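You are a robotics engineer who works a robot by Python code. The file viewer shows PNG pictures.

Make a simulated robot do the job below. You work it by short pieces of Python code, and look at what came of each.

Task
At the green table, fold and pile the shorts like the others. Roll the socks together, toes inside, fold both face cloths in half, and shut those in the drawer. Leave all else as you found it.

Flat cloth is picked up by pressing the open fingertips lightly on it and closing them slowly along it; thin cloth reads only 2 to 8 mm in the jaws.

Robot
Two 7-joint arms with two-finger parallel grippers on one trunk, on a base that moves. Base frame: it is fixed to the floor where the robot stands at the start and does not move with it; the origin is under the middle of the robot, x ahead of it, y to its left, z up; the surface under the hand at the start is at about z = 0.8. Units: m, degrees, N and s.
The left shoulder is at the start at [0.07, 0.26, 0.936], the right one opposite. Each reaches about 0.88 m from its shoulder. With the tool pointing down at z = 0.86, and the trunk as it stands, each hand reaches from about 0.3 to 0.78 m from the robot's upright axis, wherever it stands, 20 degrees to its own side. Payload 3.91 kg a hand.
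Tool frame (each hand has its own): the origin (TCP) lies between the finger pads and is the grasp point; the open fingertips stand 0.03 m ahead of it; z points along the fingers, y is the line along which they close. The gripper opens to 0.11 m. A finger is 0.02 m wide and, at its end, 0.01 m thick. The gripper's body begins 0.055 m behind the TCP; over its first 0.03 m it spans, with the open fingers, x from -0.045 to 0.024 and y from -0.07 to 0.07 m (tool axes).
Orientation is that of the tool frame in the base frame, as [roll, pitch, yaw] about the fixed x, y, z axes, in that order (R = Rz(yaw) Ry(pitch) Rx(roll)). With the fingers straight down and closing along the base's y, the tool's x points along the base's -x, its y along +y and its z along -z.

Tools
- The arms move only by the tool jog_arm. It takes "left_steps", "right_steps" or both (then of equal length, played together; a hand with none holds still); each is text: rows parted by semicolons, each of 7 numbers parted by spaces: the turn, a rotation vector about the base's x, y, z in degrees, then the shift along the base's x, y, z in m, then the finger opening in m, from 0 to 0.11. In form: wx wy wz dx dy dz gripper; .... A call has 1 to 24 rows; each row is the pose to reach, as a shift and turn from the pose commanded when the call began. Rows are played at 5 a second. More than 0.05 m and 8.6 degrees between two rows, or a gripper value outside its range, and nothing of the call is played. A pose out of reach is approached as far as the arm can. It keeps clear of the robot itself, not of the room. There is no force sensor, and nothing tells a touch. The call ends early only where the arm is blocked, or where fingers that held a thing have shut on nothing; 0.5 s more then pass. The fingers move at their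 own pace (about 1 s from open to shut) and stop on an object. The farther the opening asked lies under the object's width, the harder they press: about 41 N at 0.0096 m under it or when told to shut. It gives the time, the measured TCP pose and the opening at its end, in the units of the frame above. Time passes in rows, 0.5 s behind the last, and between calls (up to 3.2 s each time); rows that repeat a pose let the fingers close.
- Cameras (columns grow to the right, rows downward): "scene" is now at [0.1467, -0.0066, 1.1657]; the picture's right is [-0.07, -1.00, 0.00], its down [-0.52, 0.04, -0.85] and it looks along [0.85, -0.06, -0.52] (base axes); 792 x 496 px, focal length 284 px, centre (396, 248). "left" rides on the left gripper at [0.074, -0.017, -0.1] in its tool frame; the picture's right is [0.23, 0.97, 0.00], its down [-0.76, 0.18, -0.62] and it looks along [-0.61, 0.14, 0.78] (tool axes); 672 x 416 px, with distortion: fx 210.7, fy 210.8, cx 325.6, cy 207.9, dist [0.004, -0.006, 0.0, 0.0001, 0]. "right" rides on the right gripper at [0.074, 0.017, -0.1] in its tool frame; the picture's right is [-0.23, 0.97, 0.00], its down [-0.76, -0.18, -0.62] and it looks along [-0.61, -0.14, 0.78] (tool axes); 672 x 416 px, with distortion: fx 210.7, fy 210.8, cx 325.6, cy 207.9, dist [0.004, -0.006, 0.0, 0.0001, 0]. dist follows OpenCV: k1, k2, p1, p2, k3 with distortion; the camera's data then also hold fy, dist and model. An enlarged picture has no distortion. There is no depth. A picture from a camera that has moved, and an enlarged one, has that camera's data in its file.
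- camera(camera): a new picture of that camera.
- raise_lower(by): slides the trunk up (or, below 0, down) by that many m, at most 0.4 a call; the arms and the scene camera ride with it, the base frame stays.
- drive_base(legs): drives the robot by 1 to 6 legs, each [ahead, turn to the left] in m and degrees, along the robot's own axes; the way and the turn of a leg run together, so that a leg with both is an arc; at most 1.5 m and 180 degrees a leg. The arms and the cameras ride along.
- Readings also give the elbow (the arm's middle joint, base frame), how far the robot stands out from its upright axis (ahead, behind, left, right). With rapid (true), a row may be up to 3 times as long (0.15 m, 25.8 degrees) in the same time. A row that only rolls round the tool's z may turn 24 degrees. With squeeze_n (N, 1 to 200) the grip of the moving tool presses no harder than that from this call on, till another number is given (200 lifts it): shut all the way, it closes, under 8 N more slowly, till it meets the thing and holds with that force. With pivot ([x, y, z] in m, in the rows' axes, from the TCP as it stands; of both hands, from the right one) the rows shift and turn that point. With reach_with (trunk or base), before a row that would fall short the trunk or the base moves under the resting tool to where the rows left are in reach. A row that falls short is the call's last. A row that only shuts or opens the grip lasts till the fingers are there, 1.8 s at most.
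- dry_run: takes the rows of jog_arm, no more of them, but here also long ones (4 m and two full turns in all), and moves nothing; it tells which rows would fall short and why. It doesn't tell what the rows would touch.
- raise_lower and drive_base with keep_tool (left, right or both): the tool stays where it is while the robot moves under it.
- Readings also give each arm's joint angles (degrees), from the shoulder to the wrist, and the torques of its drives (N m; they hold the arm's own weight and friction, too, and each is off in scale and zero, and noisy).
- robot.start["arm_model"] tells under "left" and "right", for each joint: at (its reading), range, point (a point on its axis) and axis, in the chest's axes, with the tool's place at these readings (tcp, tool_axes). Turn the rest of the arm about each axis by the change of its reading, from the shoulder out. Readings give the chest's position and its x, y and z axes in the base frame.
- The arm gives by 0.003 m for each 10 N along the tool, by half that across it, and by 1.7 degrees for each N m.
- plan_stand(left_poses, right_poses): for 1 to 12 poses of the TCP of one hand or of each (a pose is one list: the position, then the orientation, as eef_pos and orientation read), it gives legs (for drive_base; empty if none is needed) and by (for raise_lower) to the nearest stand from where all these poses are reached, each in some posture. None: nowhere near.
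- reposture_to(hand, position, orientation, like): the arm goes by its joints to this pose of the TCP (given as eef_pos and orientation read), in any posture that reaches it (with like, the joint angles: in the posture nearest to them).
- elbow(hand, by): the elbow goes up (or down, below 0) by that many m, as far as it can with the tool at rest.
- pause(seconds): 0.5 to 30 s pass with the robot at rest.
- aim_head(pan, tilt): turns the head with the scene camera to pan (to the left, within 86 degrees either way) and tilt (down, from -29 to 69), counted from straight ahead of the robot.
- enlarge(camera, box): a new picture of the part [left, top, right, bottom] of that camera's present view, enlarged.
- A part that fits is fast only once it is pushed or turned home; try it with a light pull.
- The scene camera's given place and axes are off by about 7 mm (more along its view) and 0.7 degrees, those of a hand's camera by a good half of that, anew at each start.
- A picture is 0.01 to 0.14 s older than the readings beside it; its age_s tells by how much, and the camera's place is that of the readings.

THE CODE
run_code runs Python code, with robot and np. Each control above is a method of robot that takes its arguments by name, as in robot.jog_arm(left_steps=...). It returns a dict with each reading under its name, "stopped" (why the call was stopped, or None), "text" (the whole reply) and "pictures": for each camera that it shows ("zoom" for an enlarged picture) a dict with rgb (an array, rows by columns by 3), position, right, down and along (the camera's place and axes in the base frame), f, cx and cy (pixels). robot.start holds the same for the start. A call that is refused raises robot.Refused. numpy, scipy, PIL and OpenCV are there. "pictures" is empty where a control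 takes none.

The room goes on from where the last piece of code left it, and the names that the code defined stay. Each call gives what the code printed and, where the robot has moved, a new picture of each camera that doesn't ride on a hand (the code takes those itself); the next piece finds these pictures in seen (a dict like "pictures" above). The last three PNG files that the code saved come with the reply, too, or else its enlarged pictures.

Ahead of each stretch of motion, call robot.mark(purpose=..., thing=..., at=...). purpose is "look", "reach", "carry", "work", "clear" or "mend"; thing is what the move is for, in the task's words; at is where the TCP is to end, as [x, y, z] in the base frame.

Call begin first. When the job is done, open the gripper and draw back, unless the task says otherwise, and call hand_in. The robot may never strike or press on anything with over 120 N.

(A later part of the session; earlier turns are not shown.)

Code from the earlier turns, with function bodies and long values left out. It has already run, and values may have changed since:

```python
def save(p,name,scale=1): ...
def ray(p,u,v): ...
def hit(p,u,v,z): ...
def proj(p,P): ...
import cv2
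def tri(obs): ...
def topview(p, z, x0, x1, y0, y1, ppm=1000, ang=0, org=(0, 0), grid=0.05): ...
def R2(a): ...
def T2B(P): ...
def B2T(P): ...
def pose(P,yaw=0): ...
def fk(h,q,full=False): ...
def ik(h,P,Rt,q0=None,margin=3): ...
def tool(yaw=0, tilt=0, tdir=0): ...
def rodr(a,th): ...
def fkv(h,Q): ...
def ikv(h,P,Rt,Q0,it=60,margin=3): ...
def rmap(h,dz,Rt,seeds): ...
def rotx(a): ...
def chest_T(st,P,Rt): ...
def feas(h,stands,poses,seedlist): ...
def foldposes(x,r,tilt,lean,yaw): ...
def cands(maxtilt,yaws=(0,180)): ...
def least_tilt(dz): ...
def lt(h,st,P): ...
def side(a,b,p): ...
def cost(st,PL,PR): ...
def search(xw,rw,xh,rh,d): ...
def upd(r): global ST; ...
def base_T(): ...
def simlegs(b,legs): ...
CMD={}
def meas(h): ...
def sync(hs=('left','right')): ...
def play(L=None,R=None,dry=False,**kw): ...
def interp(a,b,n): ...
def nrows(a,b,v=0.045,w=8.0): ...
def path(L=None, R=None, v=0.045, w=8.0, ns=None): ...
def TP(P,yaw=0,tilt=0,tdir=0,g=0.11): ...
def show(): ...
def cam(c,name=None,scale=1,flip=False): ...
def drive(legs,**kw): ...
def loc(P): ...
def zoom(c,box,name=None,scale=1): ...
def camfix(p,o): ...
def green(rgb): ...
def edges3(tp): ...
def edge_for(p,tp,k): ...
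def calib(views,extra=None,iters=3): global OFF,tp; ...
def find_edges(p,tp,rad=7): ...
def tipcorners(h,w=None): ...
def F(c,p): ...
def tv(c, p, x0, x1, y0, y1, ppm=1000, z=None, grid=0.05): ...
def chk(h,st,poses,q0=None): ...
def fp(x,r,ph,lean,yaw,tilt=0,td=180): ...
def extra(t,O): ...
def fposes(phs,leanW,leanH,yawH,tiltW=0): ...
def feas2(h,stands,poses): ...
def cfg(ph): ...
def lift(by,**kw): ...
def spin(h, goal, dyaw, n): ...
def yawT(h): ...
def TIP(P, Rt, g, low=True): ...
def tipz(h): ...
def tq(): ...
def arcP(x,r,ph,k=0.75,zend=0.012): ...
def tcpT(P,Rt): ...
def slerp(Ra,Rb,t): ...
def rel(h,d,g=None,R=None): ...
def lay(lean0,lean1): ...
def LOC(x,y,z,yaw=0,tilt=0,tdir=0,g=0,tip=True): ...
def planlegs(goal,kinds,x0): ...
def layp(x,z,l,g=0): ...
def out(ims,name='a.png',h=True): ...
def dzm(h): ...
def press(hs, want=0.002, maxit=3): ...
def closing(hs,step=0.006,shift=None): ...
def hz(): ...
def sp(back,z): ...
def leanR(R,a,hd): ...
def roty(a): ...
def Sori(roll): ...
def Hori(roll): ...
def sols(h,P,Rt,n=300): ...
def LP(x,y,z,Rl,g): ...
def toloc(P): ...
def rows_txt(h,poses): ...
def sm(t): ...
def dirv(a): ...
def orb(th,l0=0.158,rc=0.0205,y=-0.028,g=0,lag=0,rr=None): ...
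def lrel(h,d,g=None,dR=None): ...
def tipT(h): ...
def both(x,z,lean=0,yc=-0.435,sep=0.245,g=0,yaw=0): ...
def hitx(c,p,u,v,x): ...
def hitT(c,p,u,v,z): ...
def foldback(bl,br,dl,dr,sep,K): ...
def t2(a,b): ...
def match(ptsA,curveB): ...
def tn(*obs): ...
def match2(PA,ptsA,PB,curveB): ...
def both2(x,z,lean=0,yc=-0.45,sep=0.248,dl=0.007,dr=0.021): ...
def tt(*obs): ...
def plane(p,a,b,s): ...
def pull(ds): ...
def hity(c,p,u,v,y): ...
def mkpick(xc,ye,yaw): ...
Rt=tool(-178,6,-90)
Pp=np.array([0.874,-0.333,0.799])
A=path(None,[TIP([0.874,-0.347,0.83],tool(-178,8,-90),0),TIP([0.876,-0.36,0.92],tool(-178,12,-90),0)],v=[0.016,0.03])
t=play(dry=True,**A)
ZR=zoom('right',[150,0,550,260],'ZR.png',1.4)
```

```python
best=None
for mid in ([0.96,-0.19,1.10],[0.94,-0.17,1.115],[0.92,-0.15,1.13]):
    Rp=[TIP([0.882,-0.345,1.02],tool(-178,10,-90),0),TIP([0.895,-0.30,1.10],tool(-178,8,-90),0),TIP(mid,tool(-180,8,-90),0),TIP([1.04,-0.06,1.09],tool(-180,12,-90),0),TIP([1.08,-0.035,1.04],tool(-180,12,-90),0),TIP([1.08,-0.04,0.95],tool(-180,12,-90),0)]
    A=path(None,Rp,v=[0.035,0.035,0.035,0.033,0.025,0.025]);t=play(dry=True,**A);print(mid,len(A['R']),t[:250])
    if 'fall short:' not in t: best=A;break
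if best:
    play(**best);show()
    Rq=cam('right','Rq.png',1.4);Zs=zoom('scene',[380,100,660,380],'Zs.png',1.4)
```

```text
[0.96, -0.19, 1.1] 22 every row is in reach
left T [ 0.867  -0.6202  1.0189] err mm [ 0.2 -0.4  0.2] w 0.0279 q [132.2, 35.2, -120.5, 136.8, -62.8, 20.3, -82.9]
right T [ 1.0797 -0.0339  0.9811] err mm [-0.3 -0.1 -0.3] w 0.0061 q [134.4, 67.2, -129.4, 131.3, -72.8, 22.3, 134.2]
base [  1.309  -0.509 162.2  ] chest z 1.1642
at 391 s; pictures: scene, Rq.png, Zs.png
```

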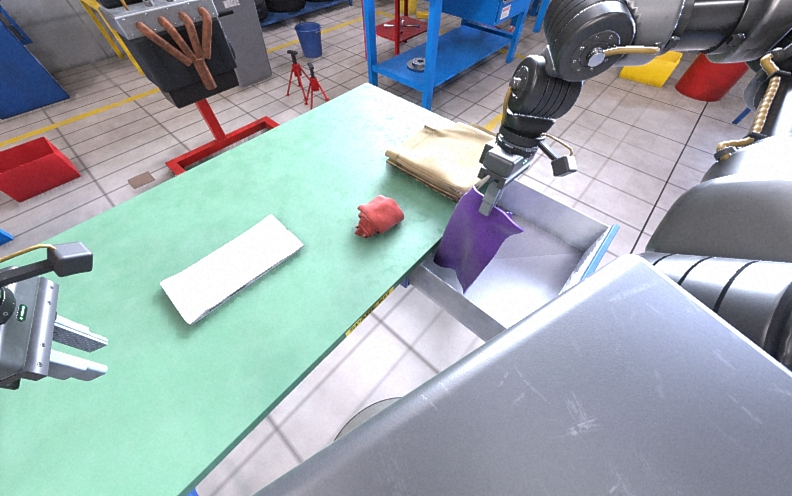

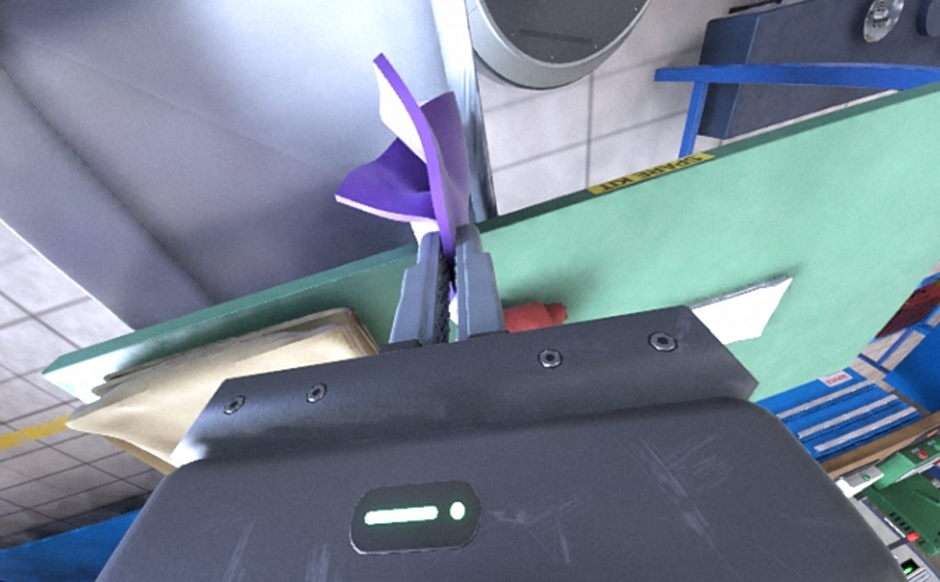

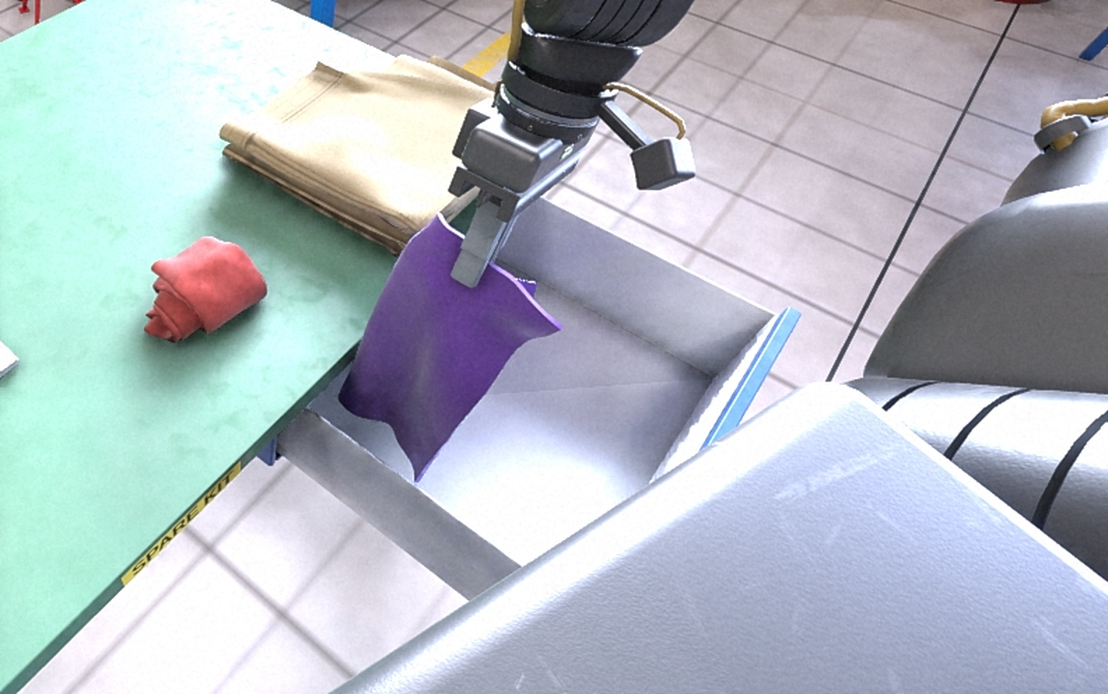

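```python
for p in [(340,400),(388,422),(417,480),(441,215),(561,326)]: print(p,hity('scene',Zs,p[0]/1.4,p[1]/1.4,-0.045))
print(tt((F('scene',Zs),(417,480),1.4),(F('right',Rq),(453,92),1.4)))
KL=[(-0.068,0.922,10),(-0.048,0.893,10),(-0.01,0.862,12),(0.04,0.815,14),(0.09,0.76,16),(0.14,0.707,18),(0.172,0.675,20)]
Rp=[TIP([1.08,y,z],tool(-180,l,-90),0,False) for y,z,l in KL]
A=path(None,Rp,v=[0.022,0.02,0.026,0.03,0.03,0.028,0.022]);t=play(dry=True,**A);print(len(A['R']),t[:250])
```

```text
(340, 400) [ 0.993 -0.045  0.688]
(388, 422) [ 1.055 -0.045  0.709]
(417, 480) [ 1.108 -0.045  0.643]
(441, 215) [ 1.044 -0.045  0.998]
(561, 326) [ 1.158 -0.045  0.961]
(array([ 1.1236, -0.0984,  0.7402]), array([0.0026, 0.0026]))
18 every row is in reach
at 393 s; pictures: scene
```

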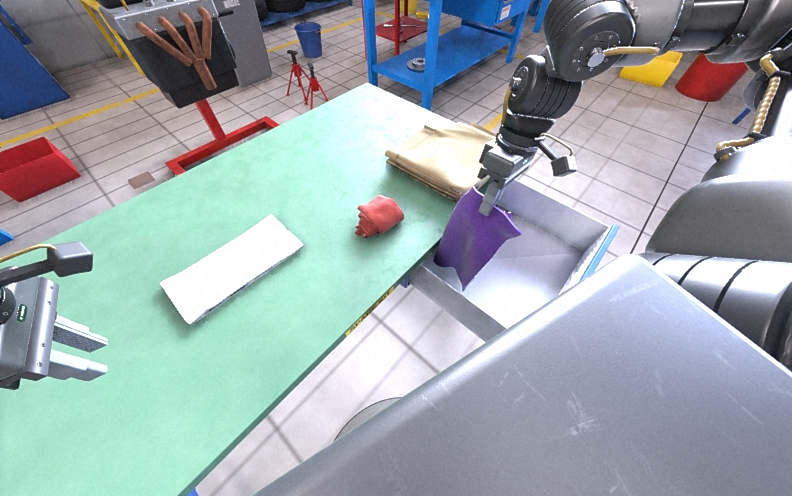

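```python
KL=[(-0.06,0.925,10),(-0.044,0.895,10),(-0.008,0.864,12),(0.042,0.817,14),(0.092,0.762,16),(0.142,0.709,18),(0.176,0.68,20)]
Rp=[TIP([1.08,y,z],tool(-180,l,-90),0,False) for y,z,l in KL]
A=path(None,Rp,v=[0.022,0.02,0.026,0.035,0.038,0.03,0.024]);t=play(dry=True,**A);print(len(A['R']),t[:250])
if 'fall short:' not in t:
    play(**A);show()
    Rq=cam('right','Rq.png',1.5);Zs=zoom('scene',[400,170,640,350],'Zs.png',1.5)
```

```text
15 every row is in reach
left T [ 0.8668 -0.6201  1.0188] err mm [ 0.  -0.3  0.1] w 0.0279 q [132.3, 35.2, -120.5, 136.8, -62.8, 20.3, -82.9]
right T [1.0801 0.1865 0.7077] err mm [ 0.1  0.3 -0.5] w 0.0053 q [77.8, 59.3, -124.7, 56.4, -52.2, 36.9, 76.1]
base [  1.309  -0.509 162.2  ] chest z 1.1641
at 397 s; pictures: scene, Rq.png, Zs.png
```

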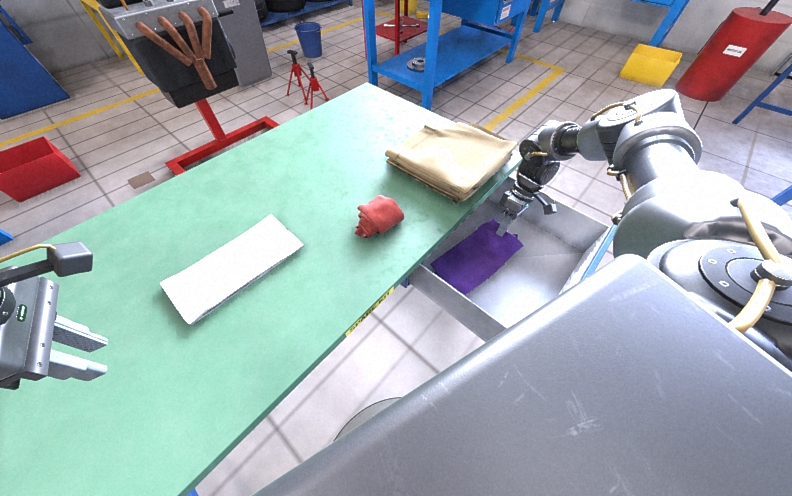

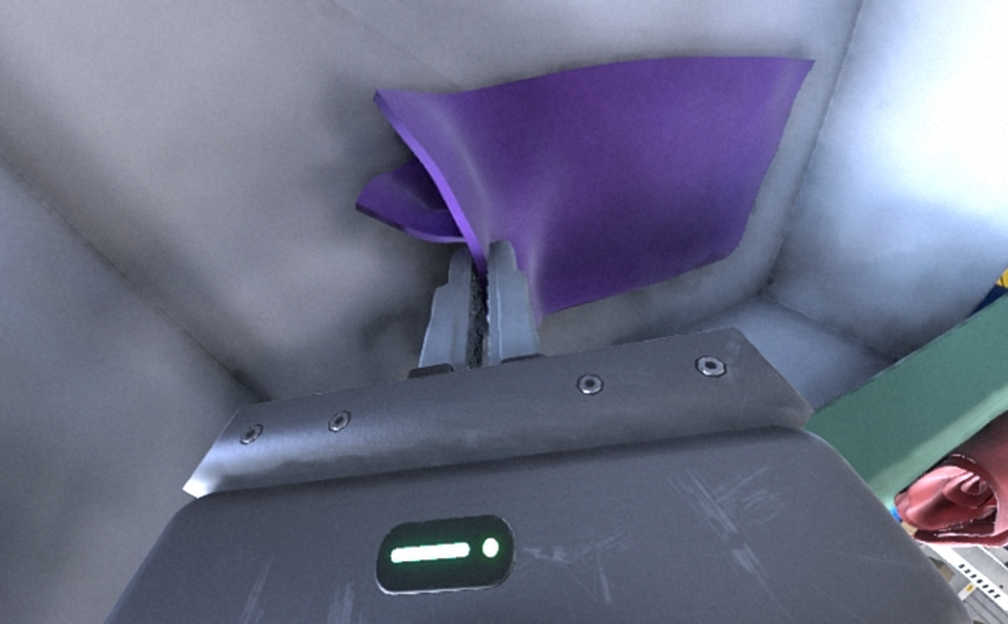

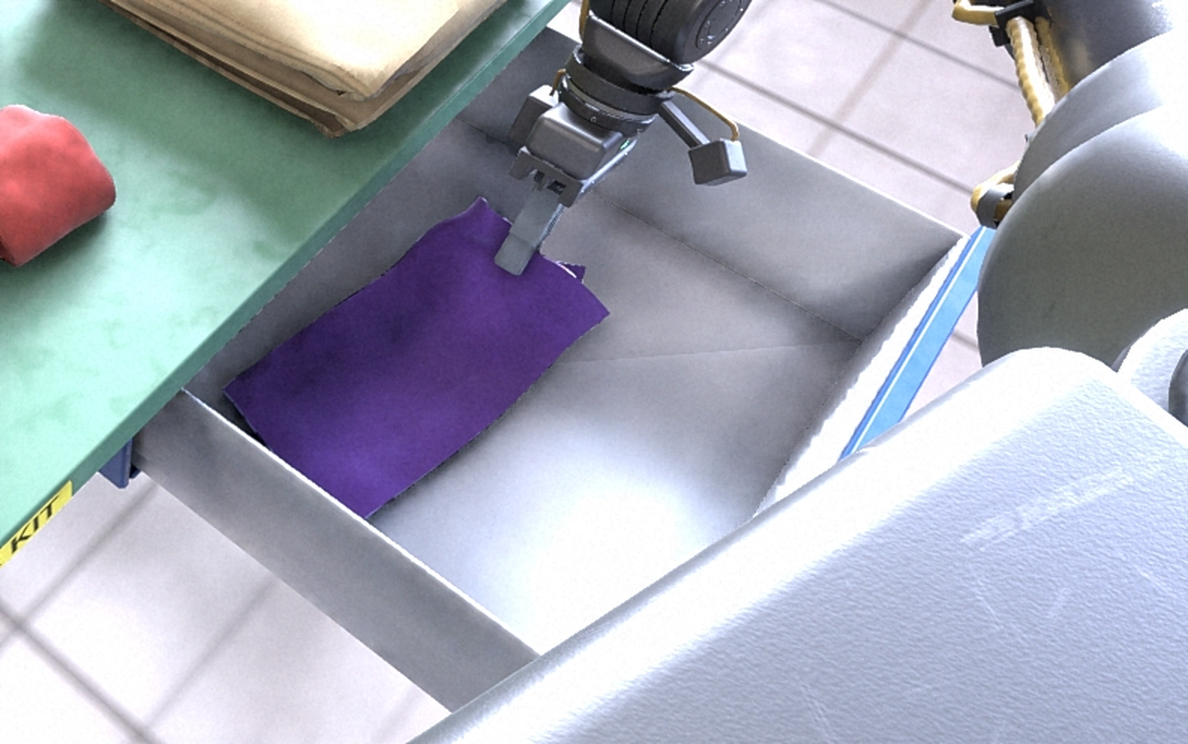

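```python
Za=zoom('right',[430,20,570,190],'Za.png',1.3);Zb=zoom('scene',[435,255,485,300],'Zb.png',1.2);Zc_=zoom('right',[210,40,370,190],'Zc.png',1.3)
print(tt((F('scene',Zs),(608,313),1.5),(F('right',Rq),(377,93),1.5)),tt((F('scene',Zs),(584,267),1.5),(F('right',Rq),(357,205),1.5)),tt((F('scene',Zs),(226,387),1.5),(F('right',Rq),(730,256),1.5)))
print(hitT('right',Rq,812/1.5,61/1.5,0.645),hitT('right',Rq,770/1.5,292/1.5,0.634))
```

```text
(array([1.152 , 0.1952, 0.6659]), array([0.001, 0.001])) (array([1.1194, 0.2183, 0.6703]), array([0.0003, 0.0003])) (array([ 0.9802, -0.0335,  0.6469]), array([0.0009, 0.0009]))
[ 1.10543625 -0.06271598  0.645     ] [ 0.89218787 -0.12783301  0.634     ]
at 397 s; pictures: Za.png, Zb.png, Zc.png
```

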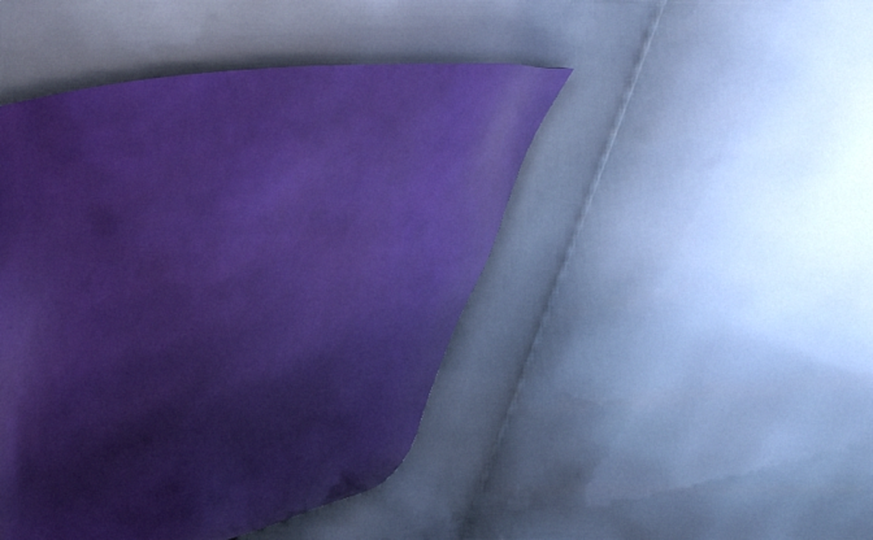

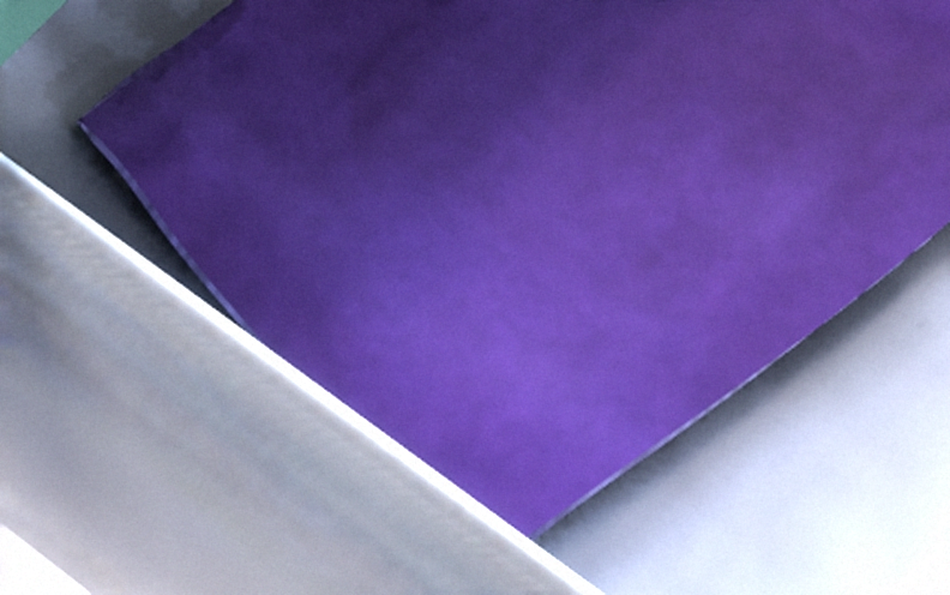

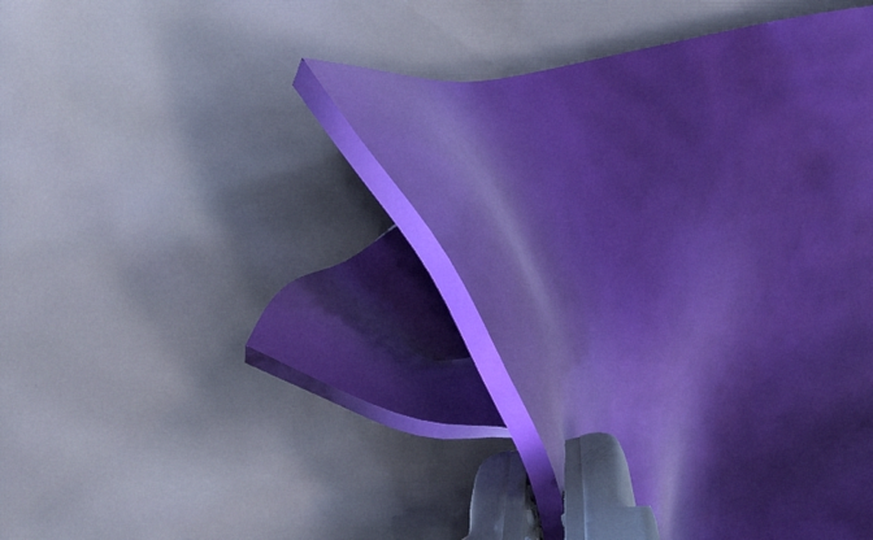

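```python
Rp=[TIP([1.078,0.19,0.654],tool(-180,22,-90),0,False),TIP([1.078,0.195,0.655],tool(-180,22,-90),0.034,False),TIP([1.078,0.208,0.675],tool(-180,18,-90),0.04,False),TIP([1.085,0.19,0.76],tool(-175,10,-90),0.046,False),TIP([1.09,0.10,0.83],tool(-160,4,-90),0.046,False)]
A=path(None,Rp,v=[0.016,0.02,0.015,0.04,0.045],ns=[0,3,0,0,0]);t=play(dry=True,**A);print(len(A['R']),t[:250])
if 'fall short:' not in t:
    robot.mark(purpose='clear',thing='purple face cloth',at=list(map(float,Rp[-1][0])))
    play(**A);show()
    Rq=cam('right','Rq.png',1.5);Zs=zoom('scene',[410,195,560,315],'Zs.png',1.5)
    ZR=zoom('right',[170,60,470,260],'ZR.png',1.5)
```

```text
13 every row is in reach
left T [ 0.8672 -0.6203  1.0189] err mm [ 0.3 -0.6  0.2] w 0.0279 q [132.3, 35.2, -120.5, 136.8, -62.8, 20.4, -83.0]
right T [1.0898 0.1024 0.8595] err mm [-0.2  0.3 -0.4] w 0.0444 q [106.8, 75.4, -119.8, 107.9, -74.9, 3.5, 83.7]
base [  1.309  -0.509 162.2  ] chest z 1.1636
at 401 s; pictures: scene, Rq.png, Zs.png, ZR.png
```

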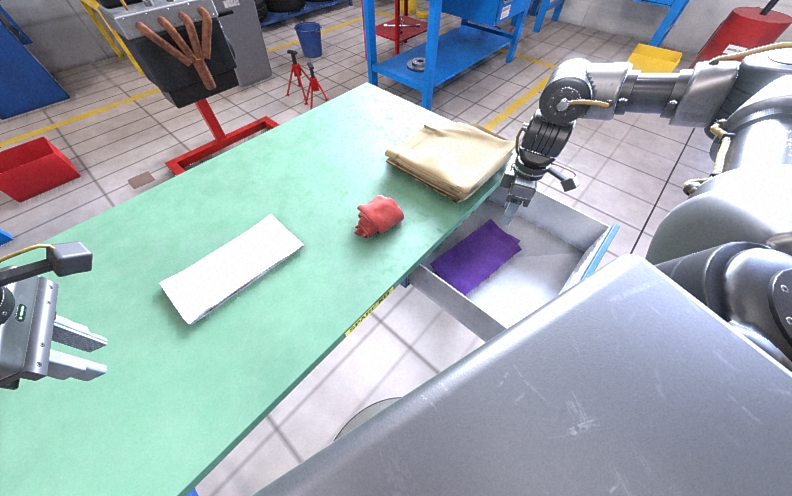

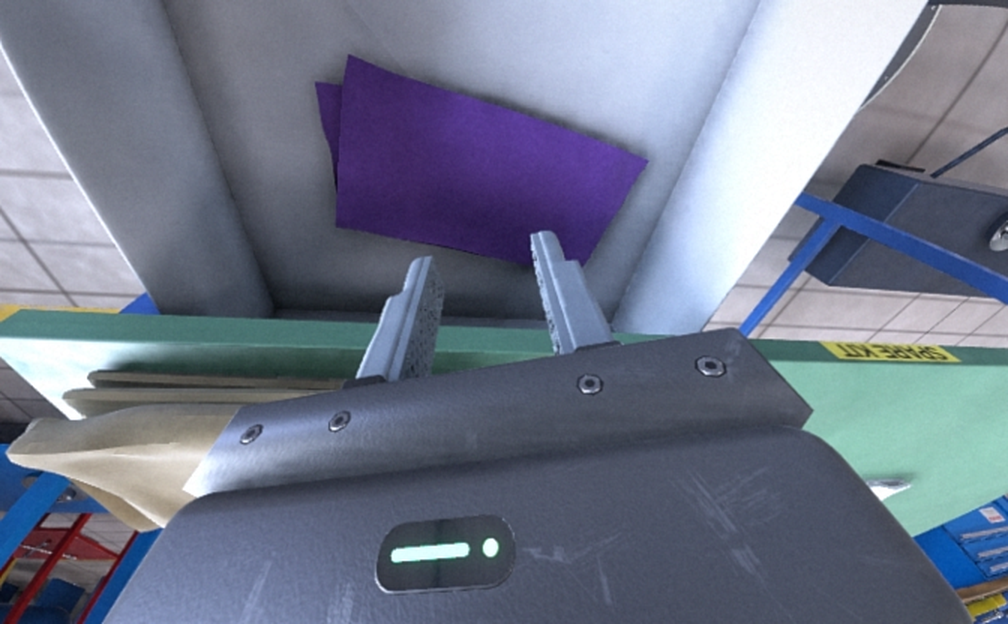

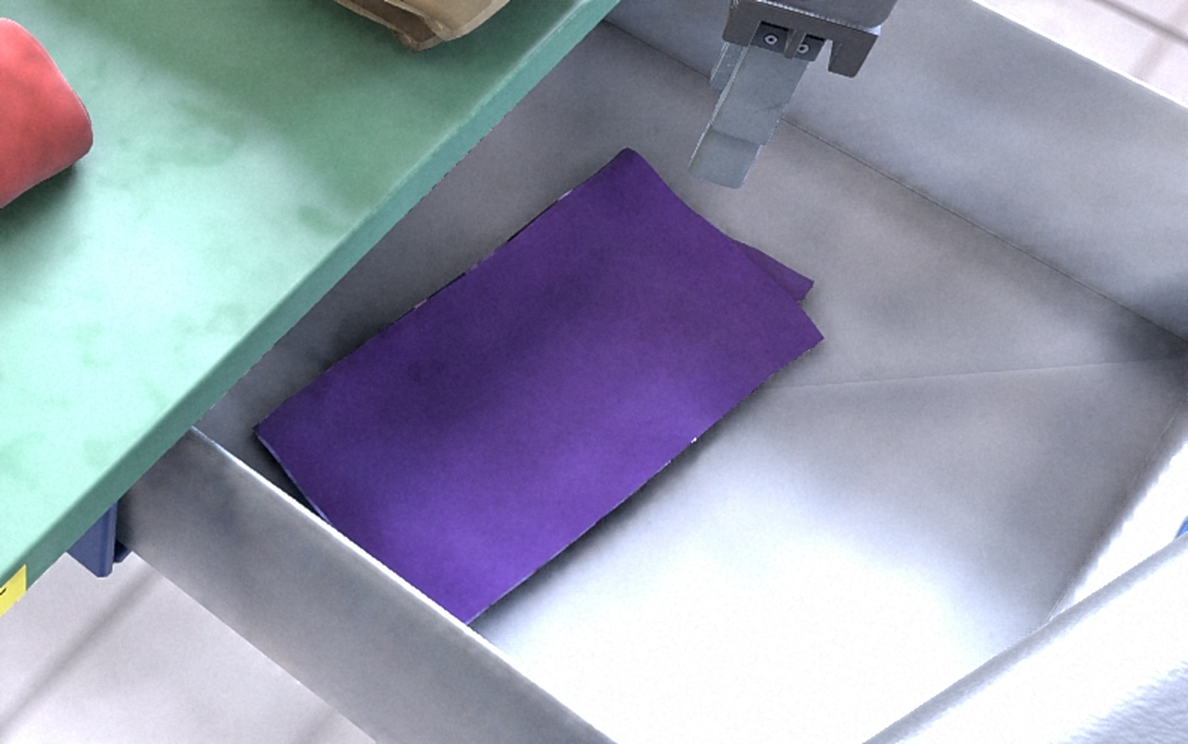

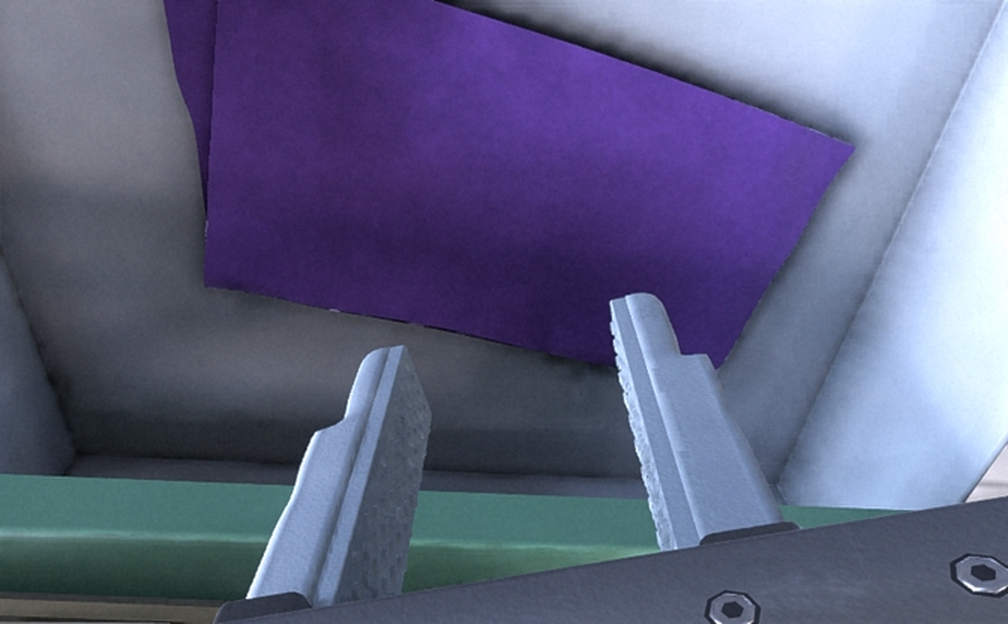

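```python
ZR2=zoom('right',[190,20,450,190],'ZR.png',1.5)
def gam(im,g=0.6): return (255*(im/255.)**g).astype(np.uint8)
out([gam(tv('right',ZR2,0.93,1.2,-0.12,0.28,2000,z=0.64,grid=0.02)),gam(tv('scene',Zs,0.93,1.2,-0.12,0.28,2000,z=0.64,grid=0.02))],'Ctv.png',h=False)
for n,a,b in [('top near',(823,338),(349,55)),('low near',(813,283),(315,82)),('fold near',(628,150),(336,226))]: print(n,tt((F('scene',Zs),a,1.5),(F('right',Rq),b,1.5)))
print(hitT('right',Rq,648/1.5,160/1.5,0.642),hitT('scene',Zs,255/1.5,428/1.5,0.646))
Lq=cam('left')
```

```text
top near (array([1.1552, 0.1983, 0.6445]), array([0.0001, 0.0001]))
low near (array([1.1351, 0.2266, 0.6441]), array([0.0003, 0.0003]))
fold near (array([1.0225, 0.2258, 0.6594]), array([0.0011, 0.0011]))
[ 1.10798681 -0.06962983  0.642     ] [ 0.97857487 -0.03508422  0.646     ]
at 401 s; pictures: ZR.png, Ctv.png
```

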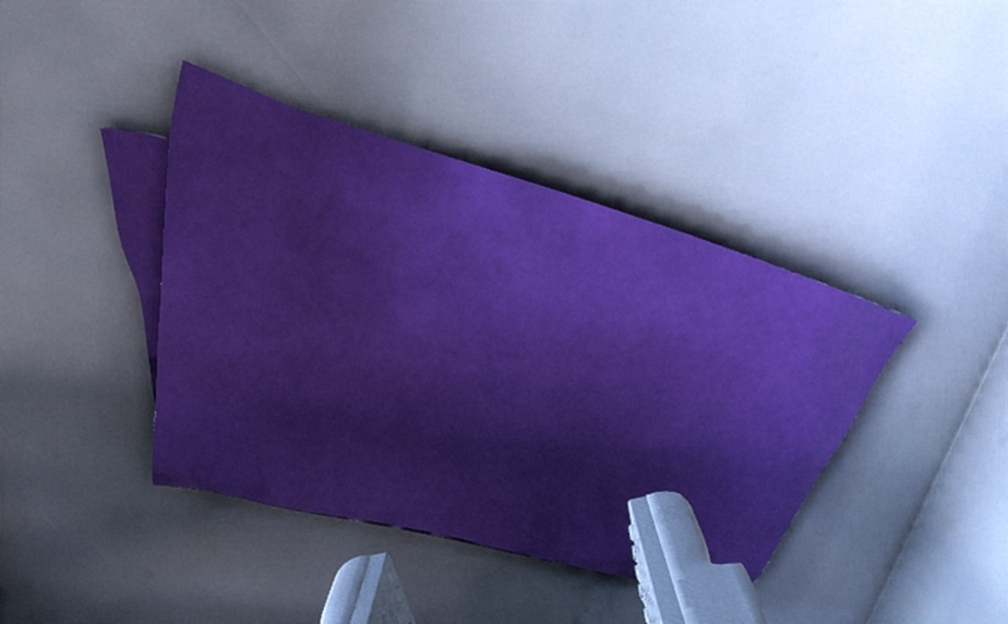

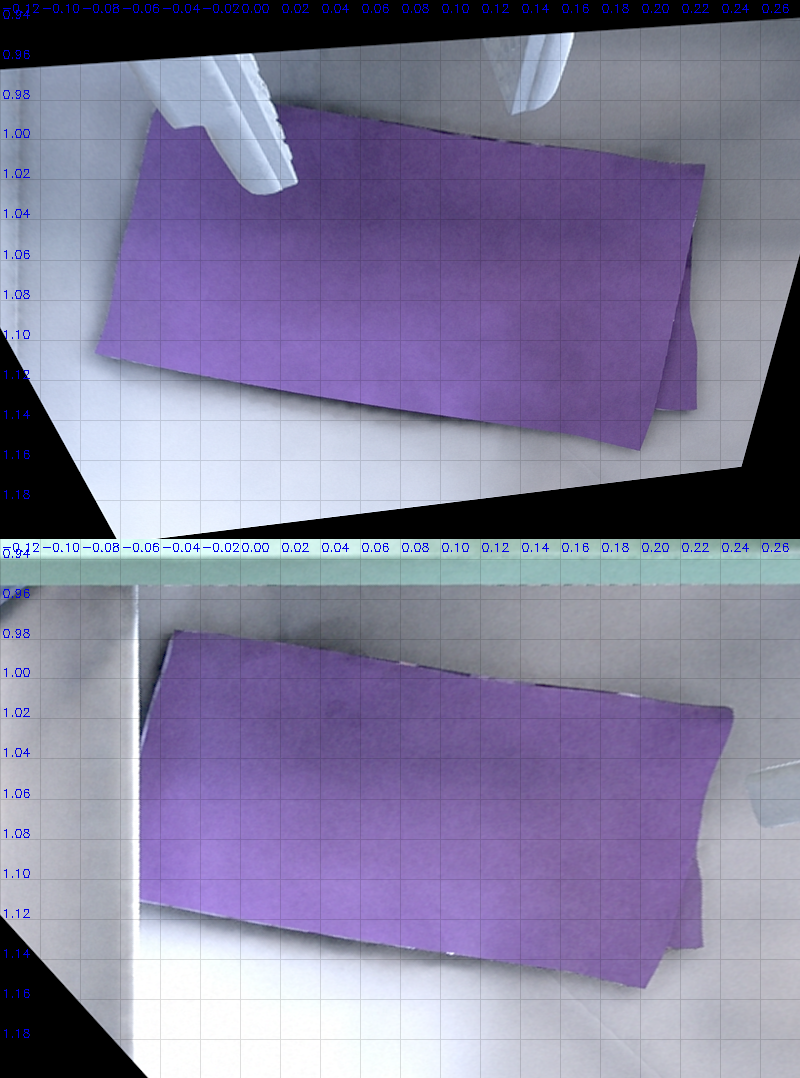

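```python
Za=zoom('right',[195,25,290,160]);Zb=zoom('right',[350,80,445,185]);Zc_=zoom('scene',[480,212,530,262]);Ze=zoom('scene',[425,255,480,300])
out([gam(Za['rgb'],0.55),gam(Zb['rgb'],0.55)],'Za.png');out([gam(Zc_['rgb'],0.55),gam(Ze['rgb'],0.55)],'Zb.png')
```

```text
at 401 s; pictures: Za.png, Zb.png
```

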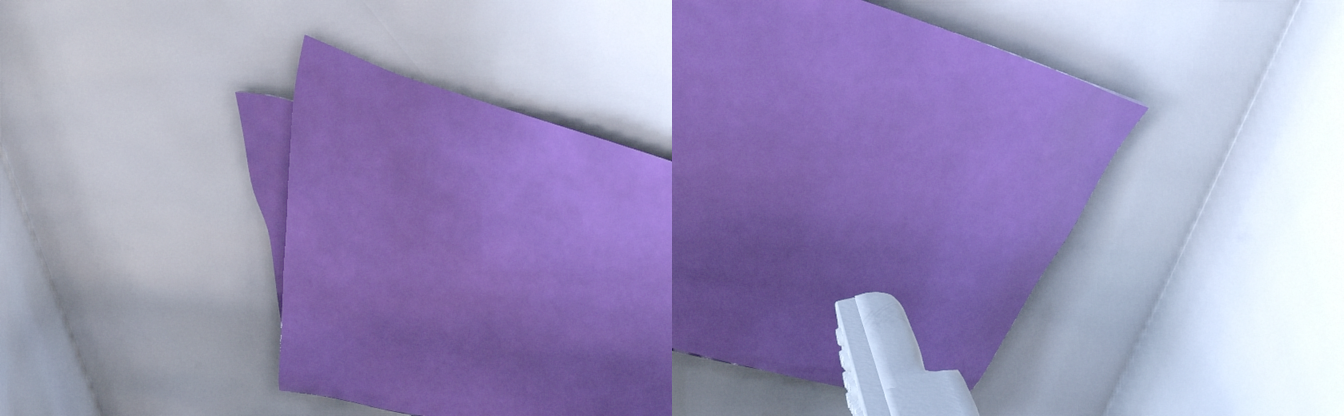

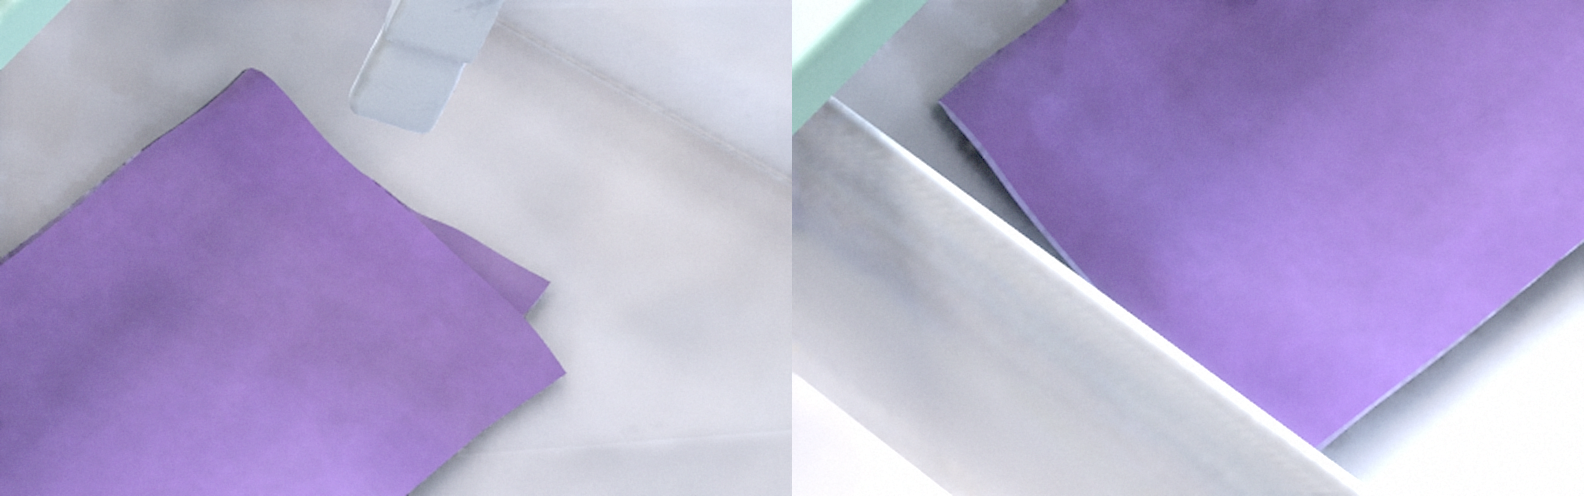

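```python
Rn=tool(-102,4,168)
Rp=[TIP([1.135,0.17,0.76],tool(-115,4,168),0.038),TIP([1.145,0.186,0.675],Rn,0.038)]
A=path(None,Rp,v=[0.04,0.03]);t=play(dry=True,**A);print(len(A['R']),t[:250])
if 'fall short:' not in t:
    robot.mark(purpose='mend',thing='purple face cloth',at=list(map(float,Rp[-1][0])))
    play(**A);show()
    Rq=cam('right');ZR=zoom('right',[170,40,470,260])
    out(gam(Rq['rgb'],0.7),'Rq.png');out(cv2.resize(gam(ZR['rgb'],0.7),None,fx=1.5,fy=1.5,interpolation=cv2.INTER_CUBIC),'ZR.png')
    out(gam(tv('right',Rq,0.97,1.2,0.0,0.28,3000,z=0.643,grid=0.01),0.7),'Ctv.png')
```

```text
9 every row is in reach
left T [ 0.8675 -0.6208  1.0188] err mm [ 0.6 -1.1  0.1] w 0.0279 q [132.5, 35.2, -120.5, 136.8, -62.8, 20.6, -83.0]
right T [1.1477 0.1854 0.7071] err mm [ 0.6 -0.2  0.2] w 0.0377 q [79.2, 77.7, -120.5, 88.8, -45.1, -2.0, 5.0]
base [  1.309  -0.509 162.2  ] chest z 1.1624
at 403 s; pictures: scene, Rq.png, ZR.png, Ctv.png
```

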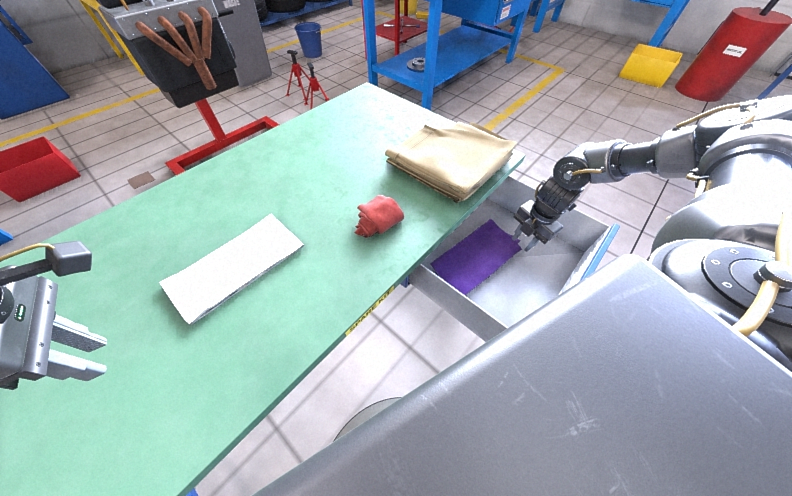

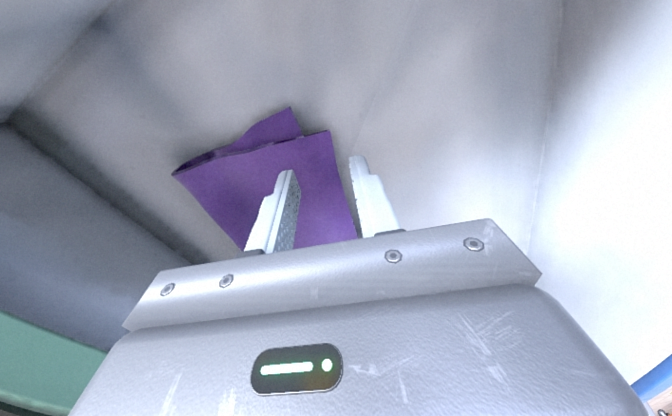

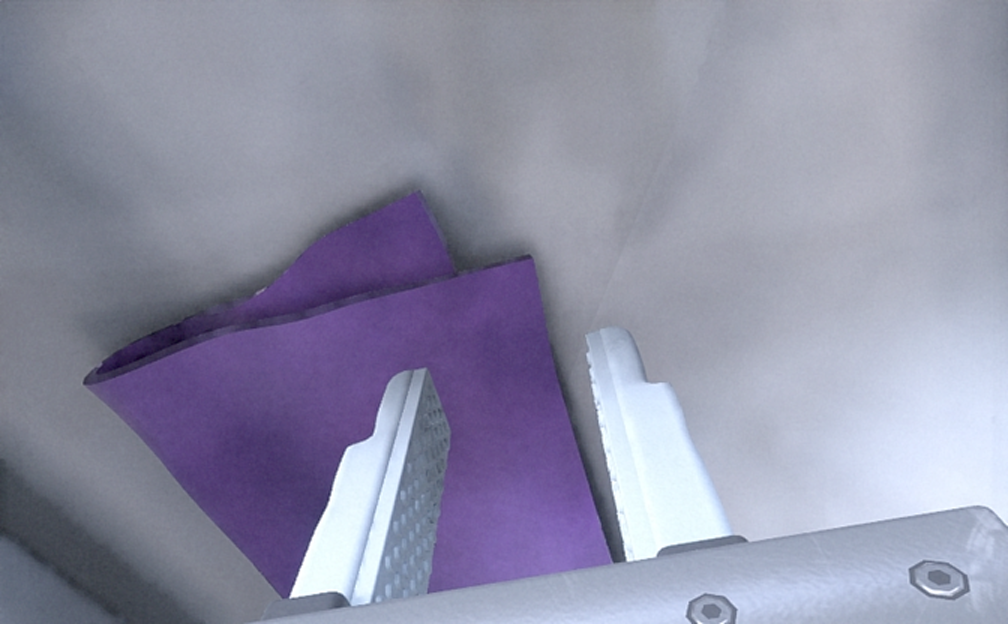

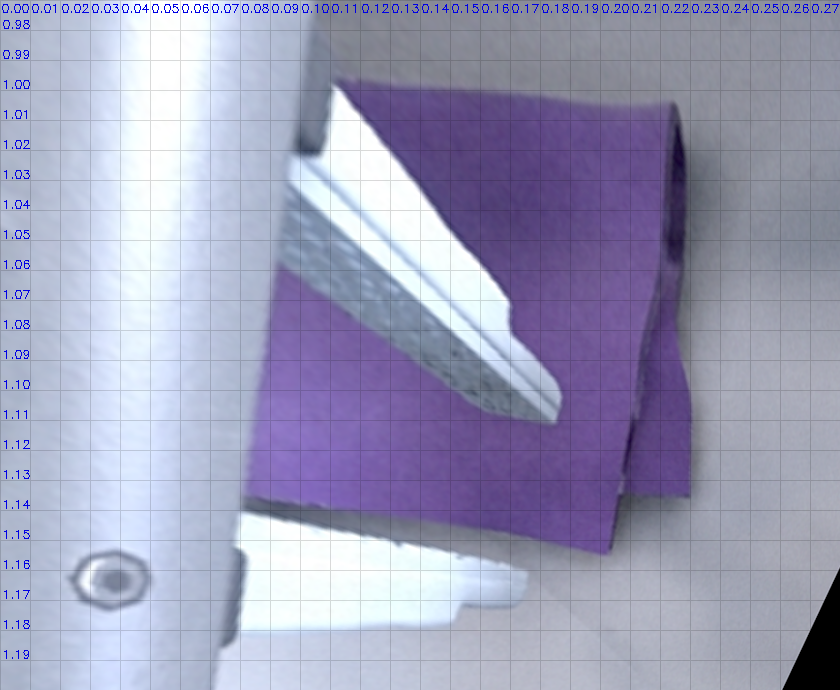

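```python
print(tt((F('right',ZR),(531,258),1.5),(F('scene',Zs),(823,338),1.5)),tt((F('right',ZR),(419,193),1.5),(F('scene',Zs),(813,283),1.5)))
Pn=np.array([1.145,0.187,0.638])
A=path(None,[TIP(Pn+[0,0,0.012],Rn,0.038),TIP(Pn,Rn,0.038)],v=[0.025,0.006]);play(**A);print(dzm('right'))
for it in range(4):
    if dzm('right')>0.0013: break
    play(R=[rel('right',[0,0,-0.002])]);print(dzm('right'))
tq()
ZR=zoom('right',[170,40,470,260]);out(cv2.resize(gam(ZR['rgb'],0.7),None,fx=1.4,fy=1.4,interpolation=cv2.INTER_CUBIC),'ZR.png')
```

```text
(array([1.1546, 0.2019, 0.6405]), array([0.0002, 0.0002])) (array([1.1348, 0.2292, 0.6413]), array([0.0001, 0.0001]))
0.0005501407536255831
0.001950140753625651
    left tipz 0.9888 dz mm 0.1 tq [17.76, -3.92, 5.21, -3.55, 0.0, -0.19, -0.11]
    right tipz 0.6378 dz mm 2.0 tq [6.95, 6.12, 3.57, 0.38, -0.22, 0.39, -0.08]
at 405 s; pictures: scene, ZR.png
```

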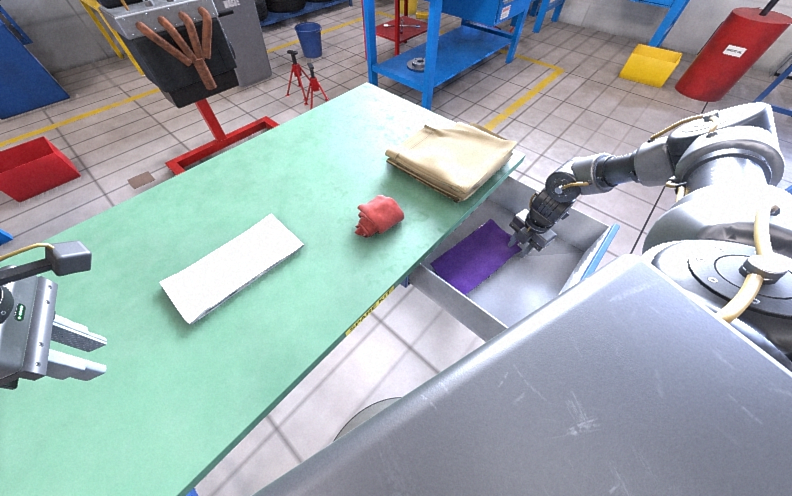

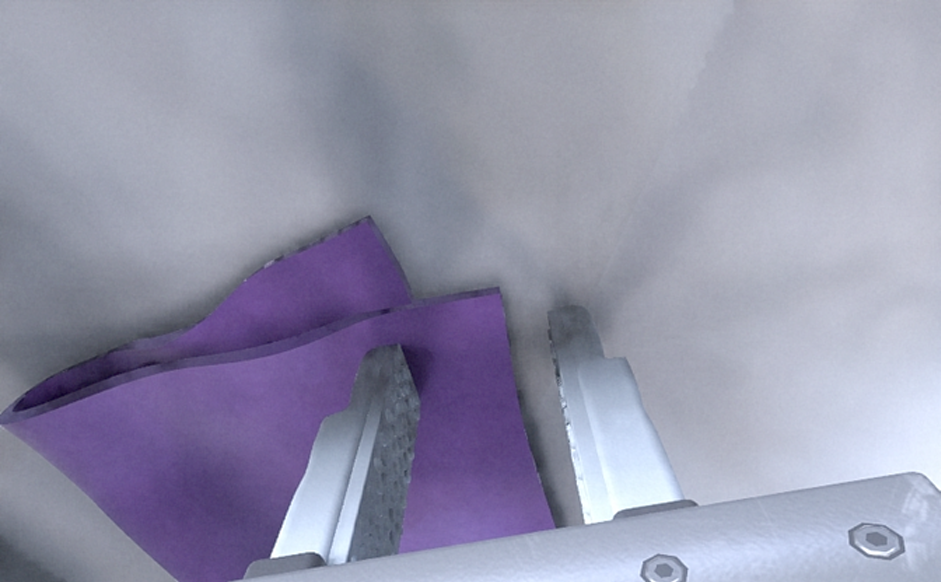

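```python
nv=R2(-12)@np.array([1.,0,0])
closing(['right'],step=0.005,shift={'right':-nv*0.009});show()
ZR=zoom('right',[170,40,470,260]);out(cv2.resize(gam(ZR['rgb'],0.7),None,fx=1.4,fy=1.4,interpolation=cv2.INTER_CUBIC),'ZR.png')
```

```text
left T [ 0.8679 -0.6216  1.0188] err mm [ 0.8 -1.9  0.1] w 0.0279 q [132.4, 35.2, -120.5, 136.8, -62.8, 20.5, -83.0]
right T [1.1389 0.1882 0.6723] err mm [ 0.6 -0.3  4.4] w 0.0071 q [73.1, 73.0, -120.6, 82.6, -39.0, 0.2, 5.7]
base [  1.309  -0.509 162.2  ] chest z 1.1625
at 407 s; pictures: scene, ZR.png
```

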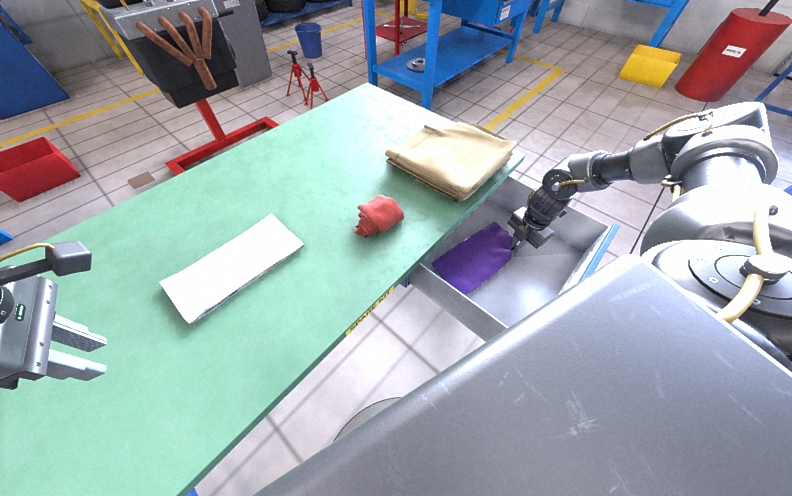

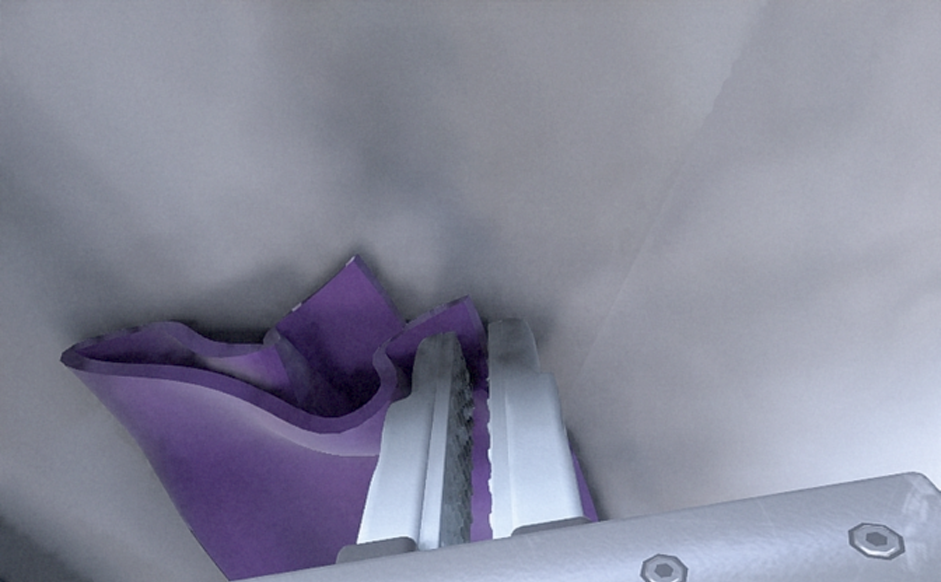

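```python
A=path(None,[TIP([1.141,0.19,0.652],tool(-102,6,168),0),TIP([1.152,0.198,0.675],tool(-102,12,168),0)],v=[0.01,0.014]);play(**A);show()
Rq=cam('right');ZR=zoom('right',[150,40,470,260]);out(cv2.resize(gam(ZR['rgb'],0.7),None,fx=1.5,fy=1.5,interpolation=cv2.INTER_CUBIC),'ZR.png')
Zs2=zoom('scene',[420,205,560,305]);out(cv2.resize(gam(Zs2['rgb'],0.7),None,fx=1.5,fy=1.5,interpolation=cv2.INTER_CUBIC),'Zs.png')
```

```text
left T [ 0.8669 -0.6202  1.0188] err mm [ 0.1 -0.4  0.1] w 0.0279 q [132.5, 35.2, -120.5, 136.8, -62.8, 20.6, -83.0]
right T [1.158  0.1964 0.7062] err mm [-0.1 -0.3 -0.2] w 0.0041 q [74.7, 83.3, -118.5, 91.1, -34.5, -2.9, 1.1]
base [  1.309  -0.509 162.2  ] chest z 1.1625
at 408 s; pictures: scene, ZR.png, Zs.png
```

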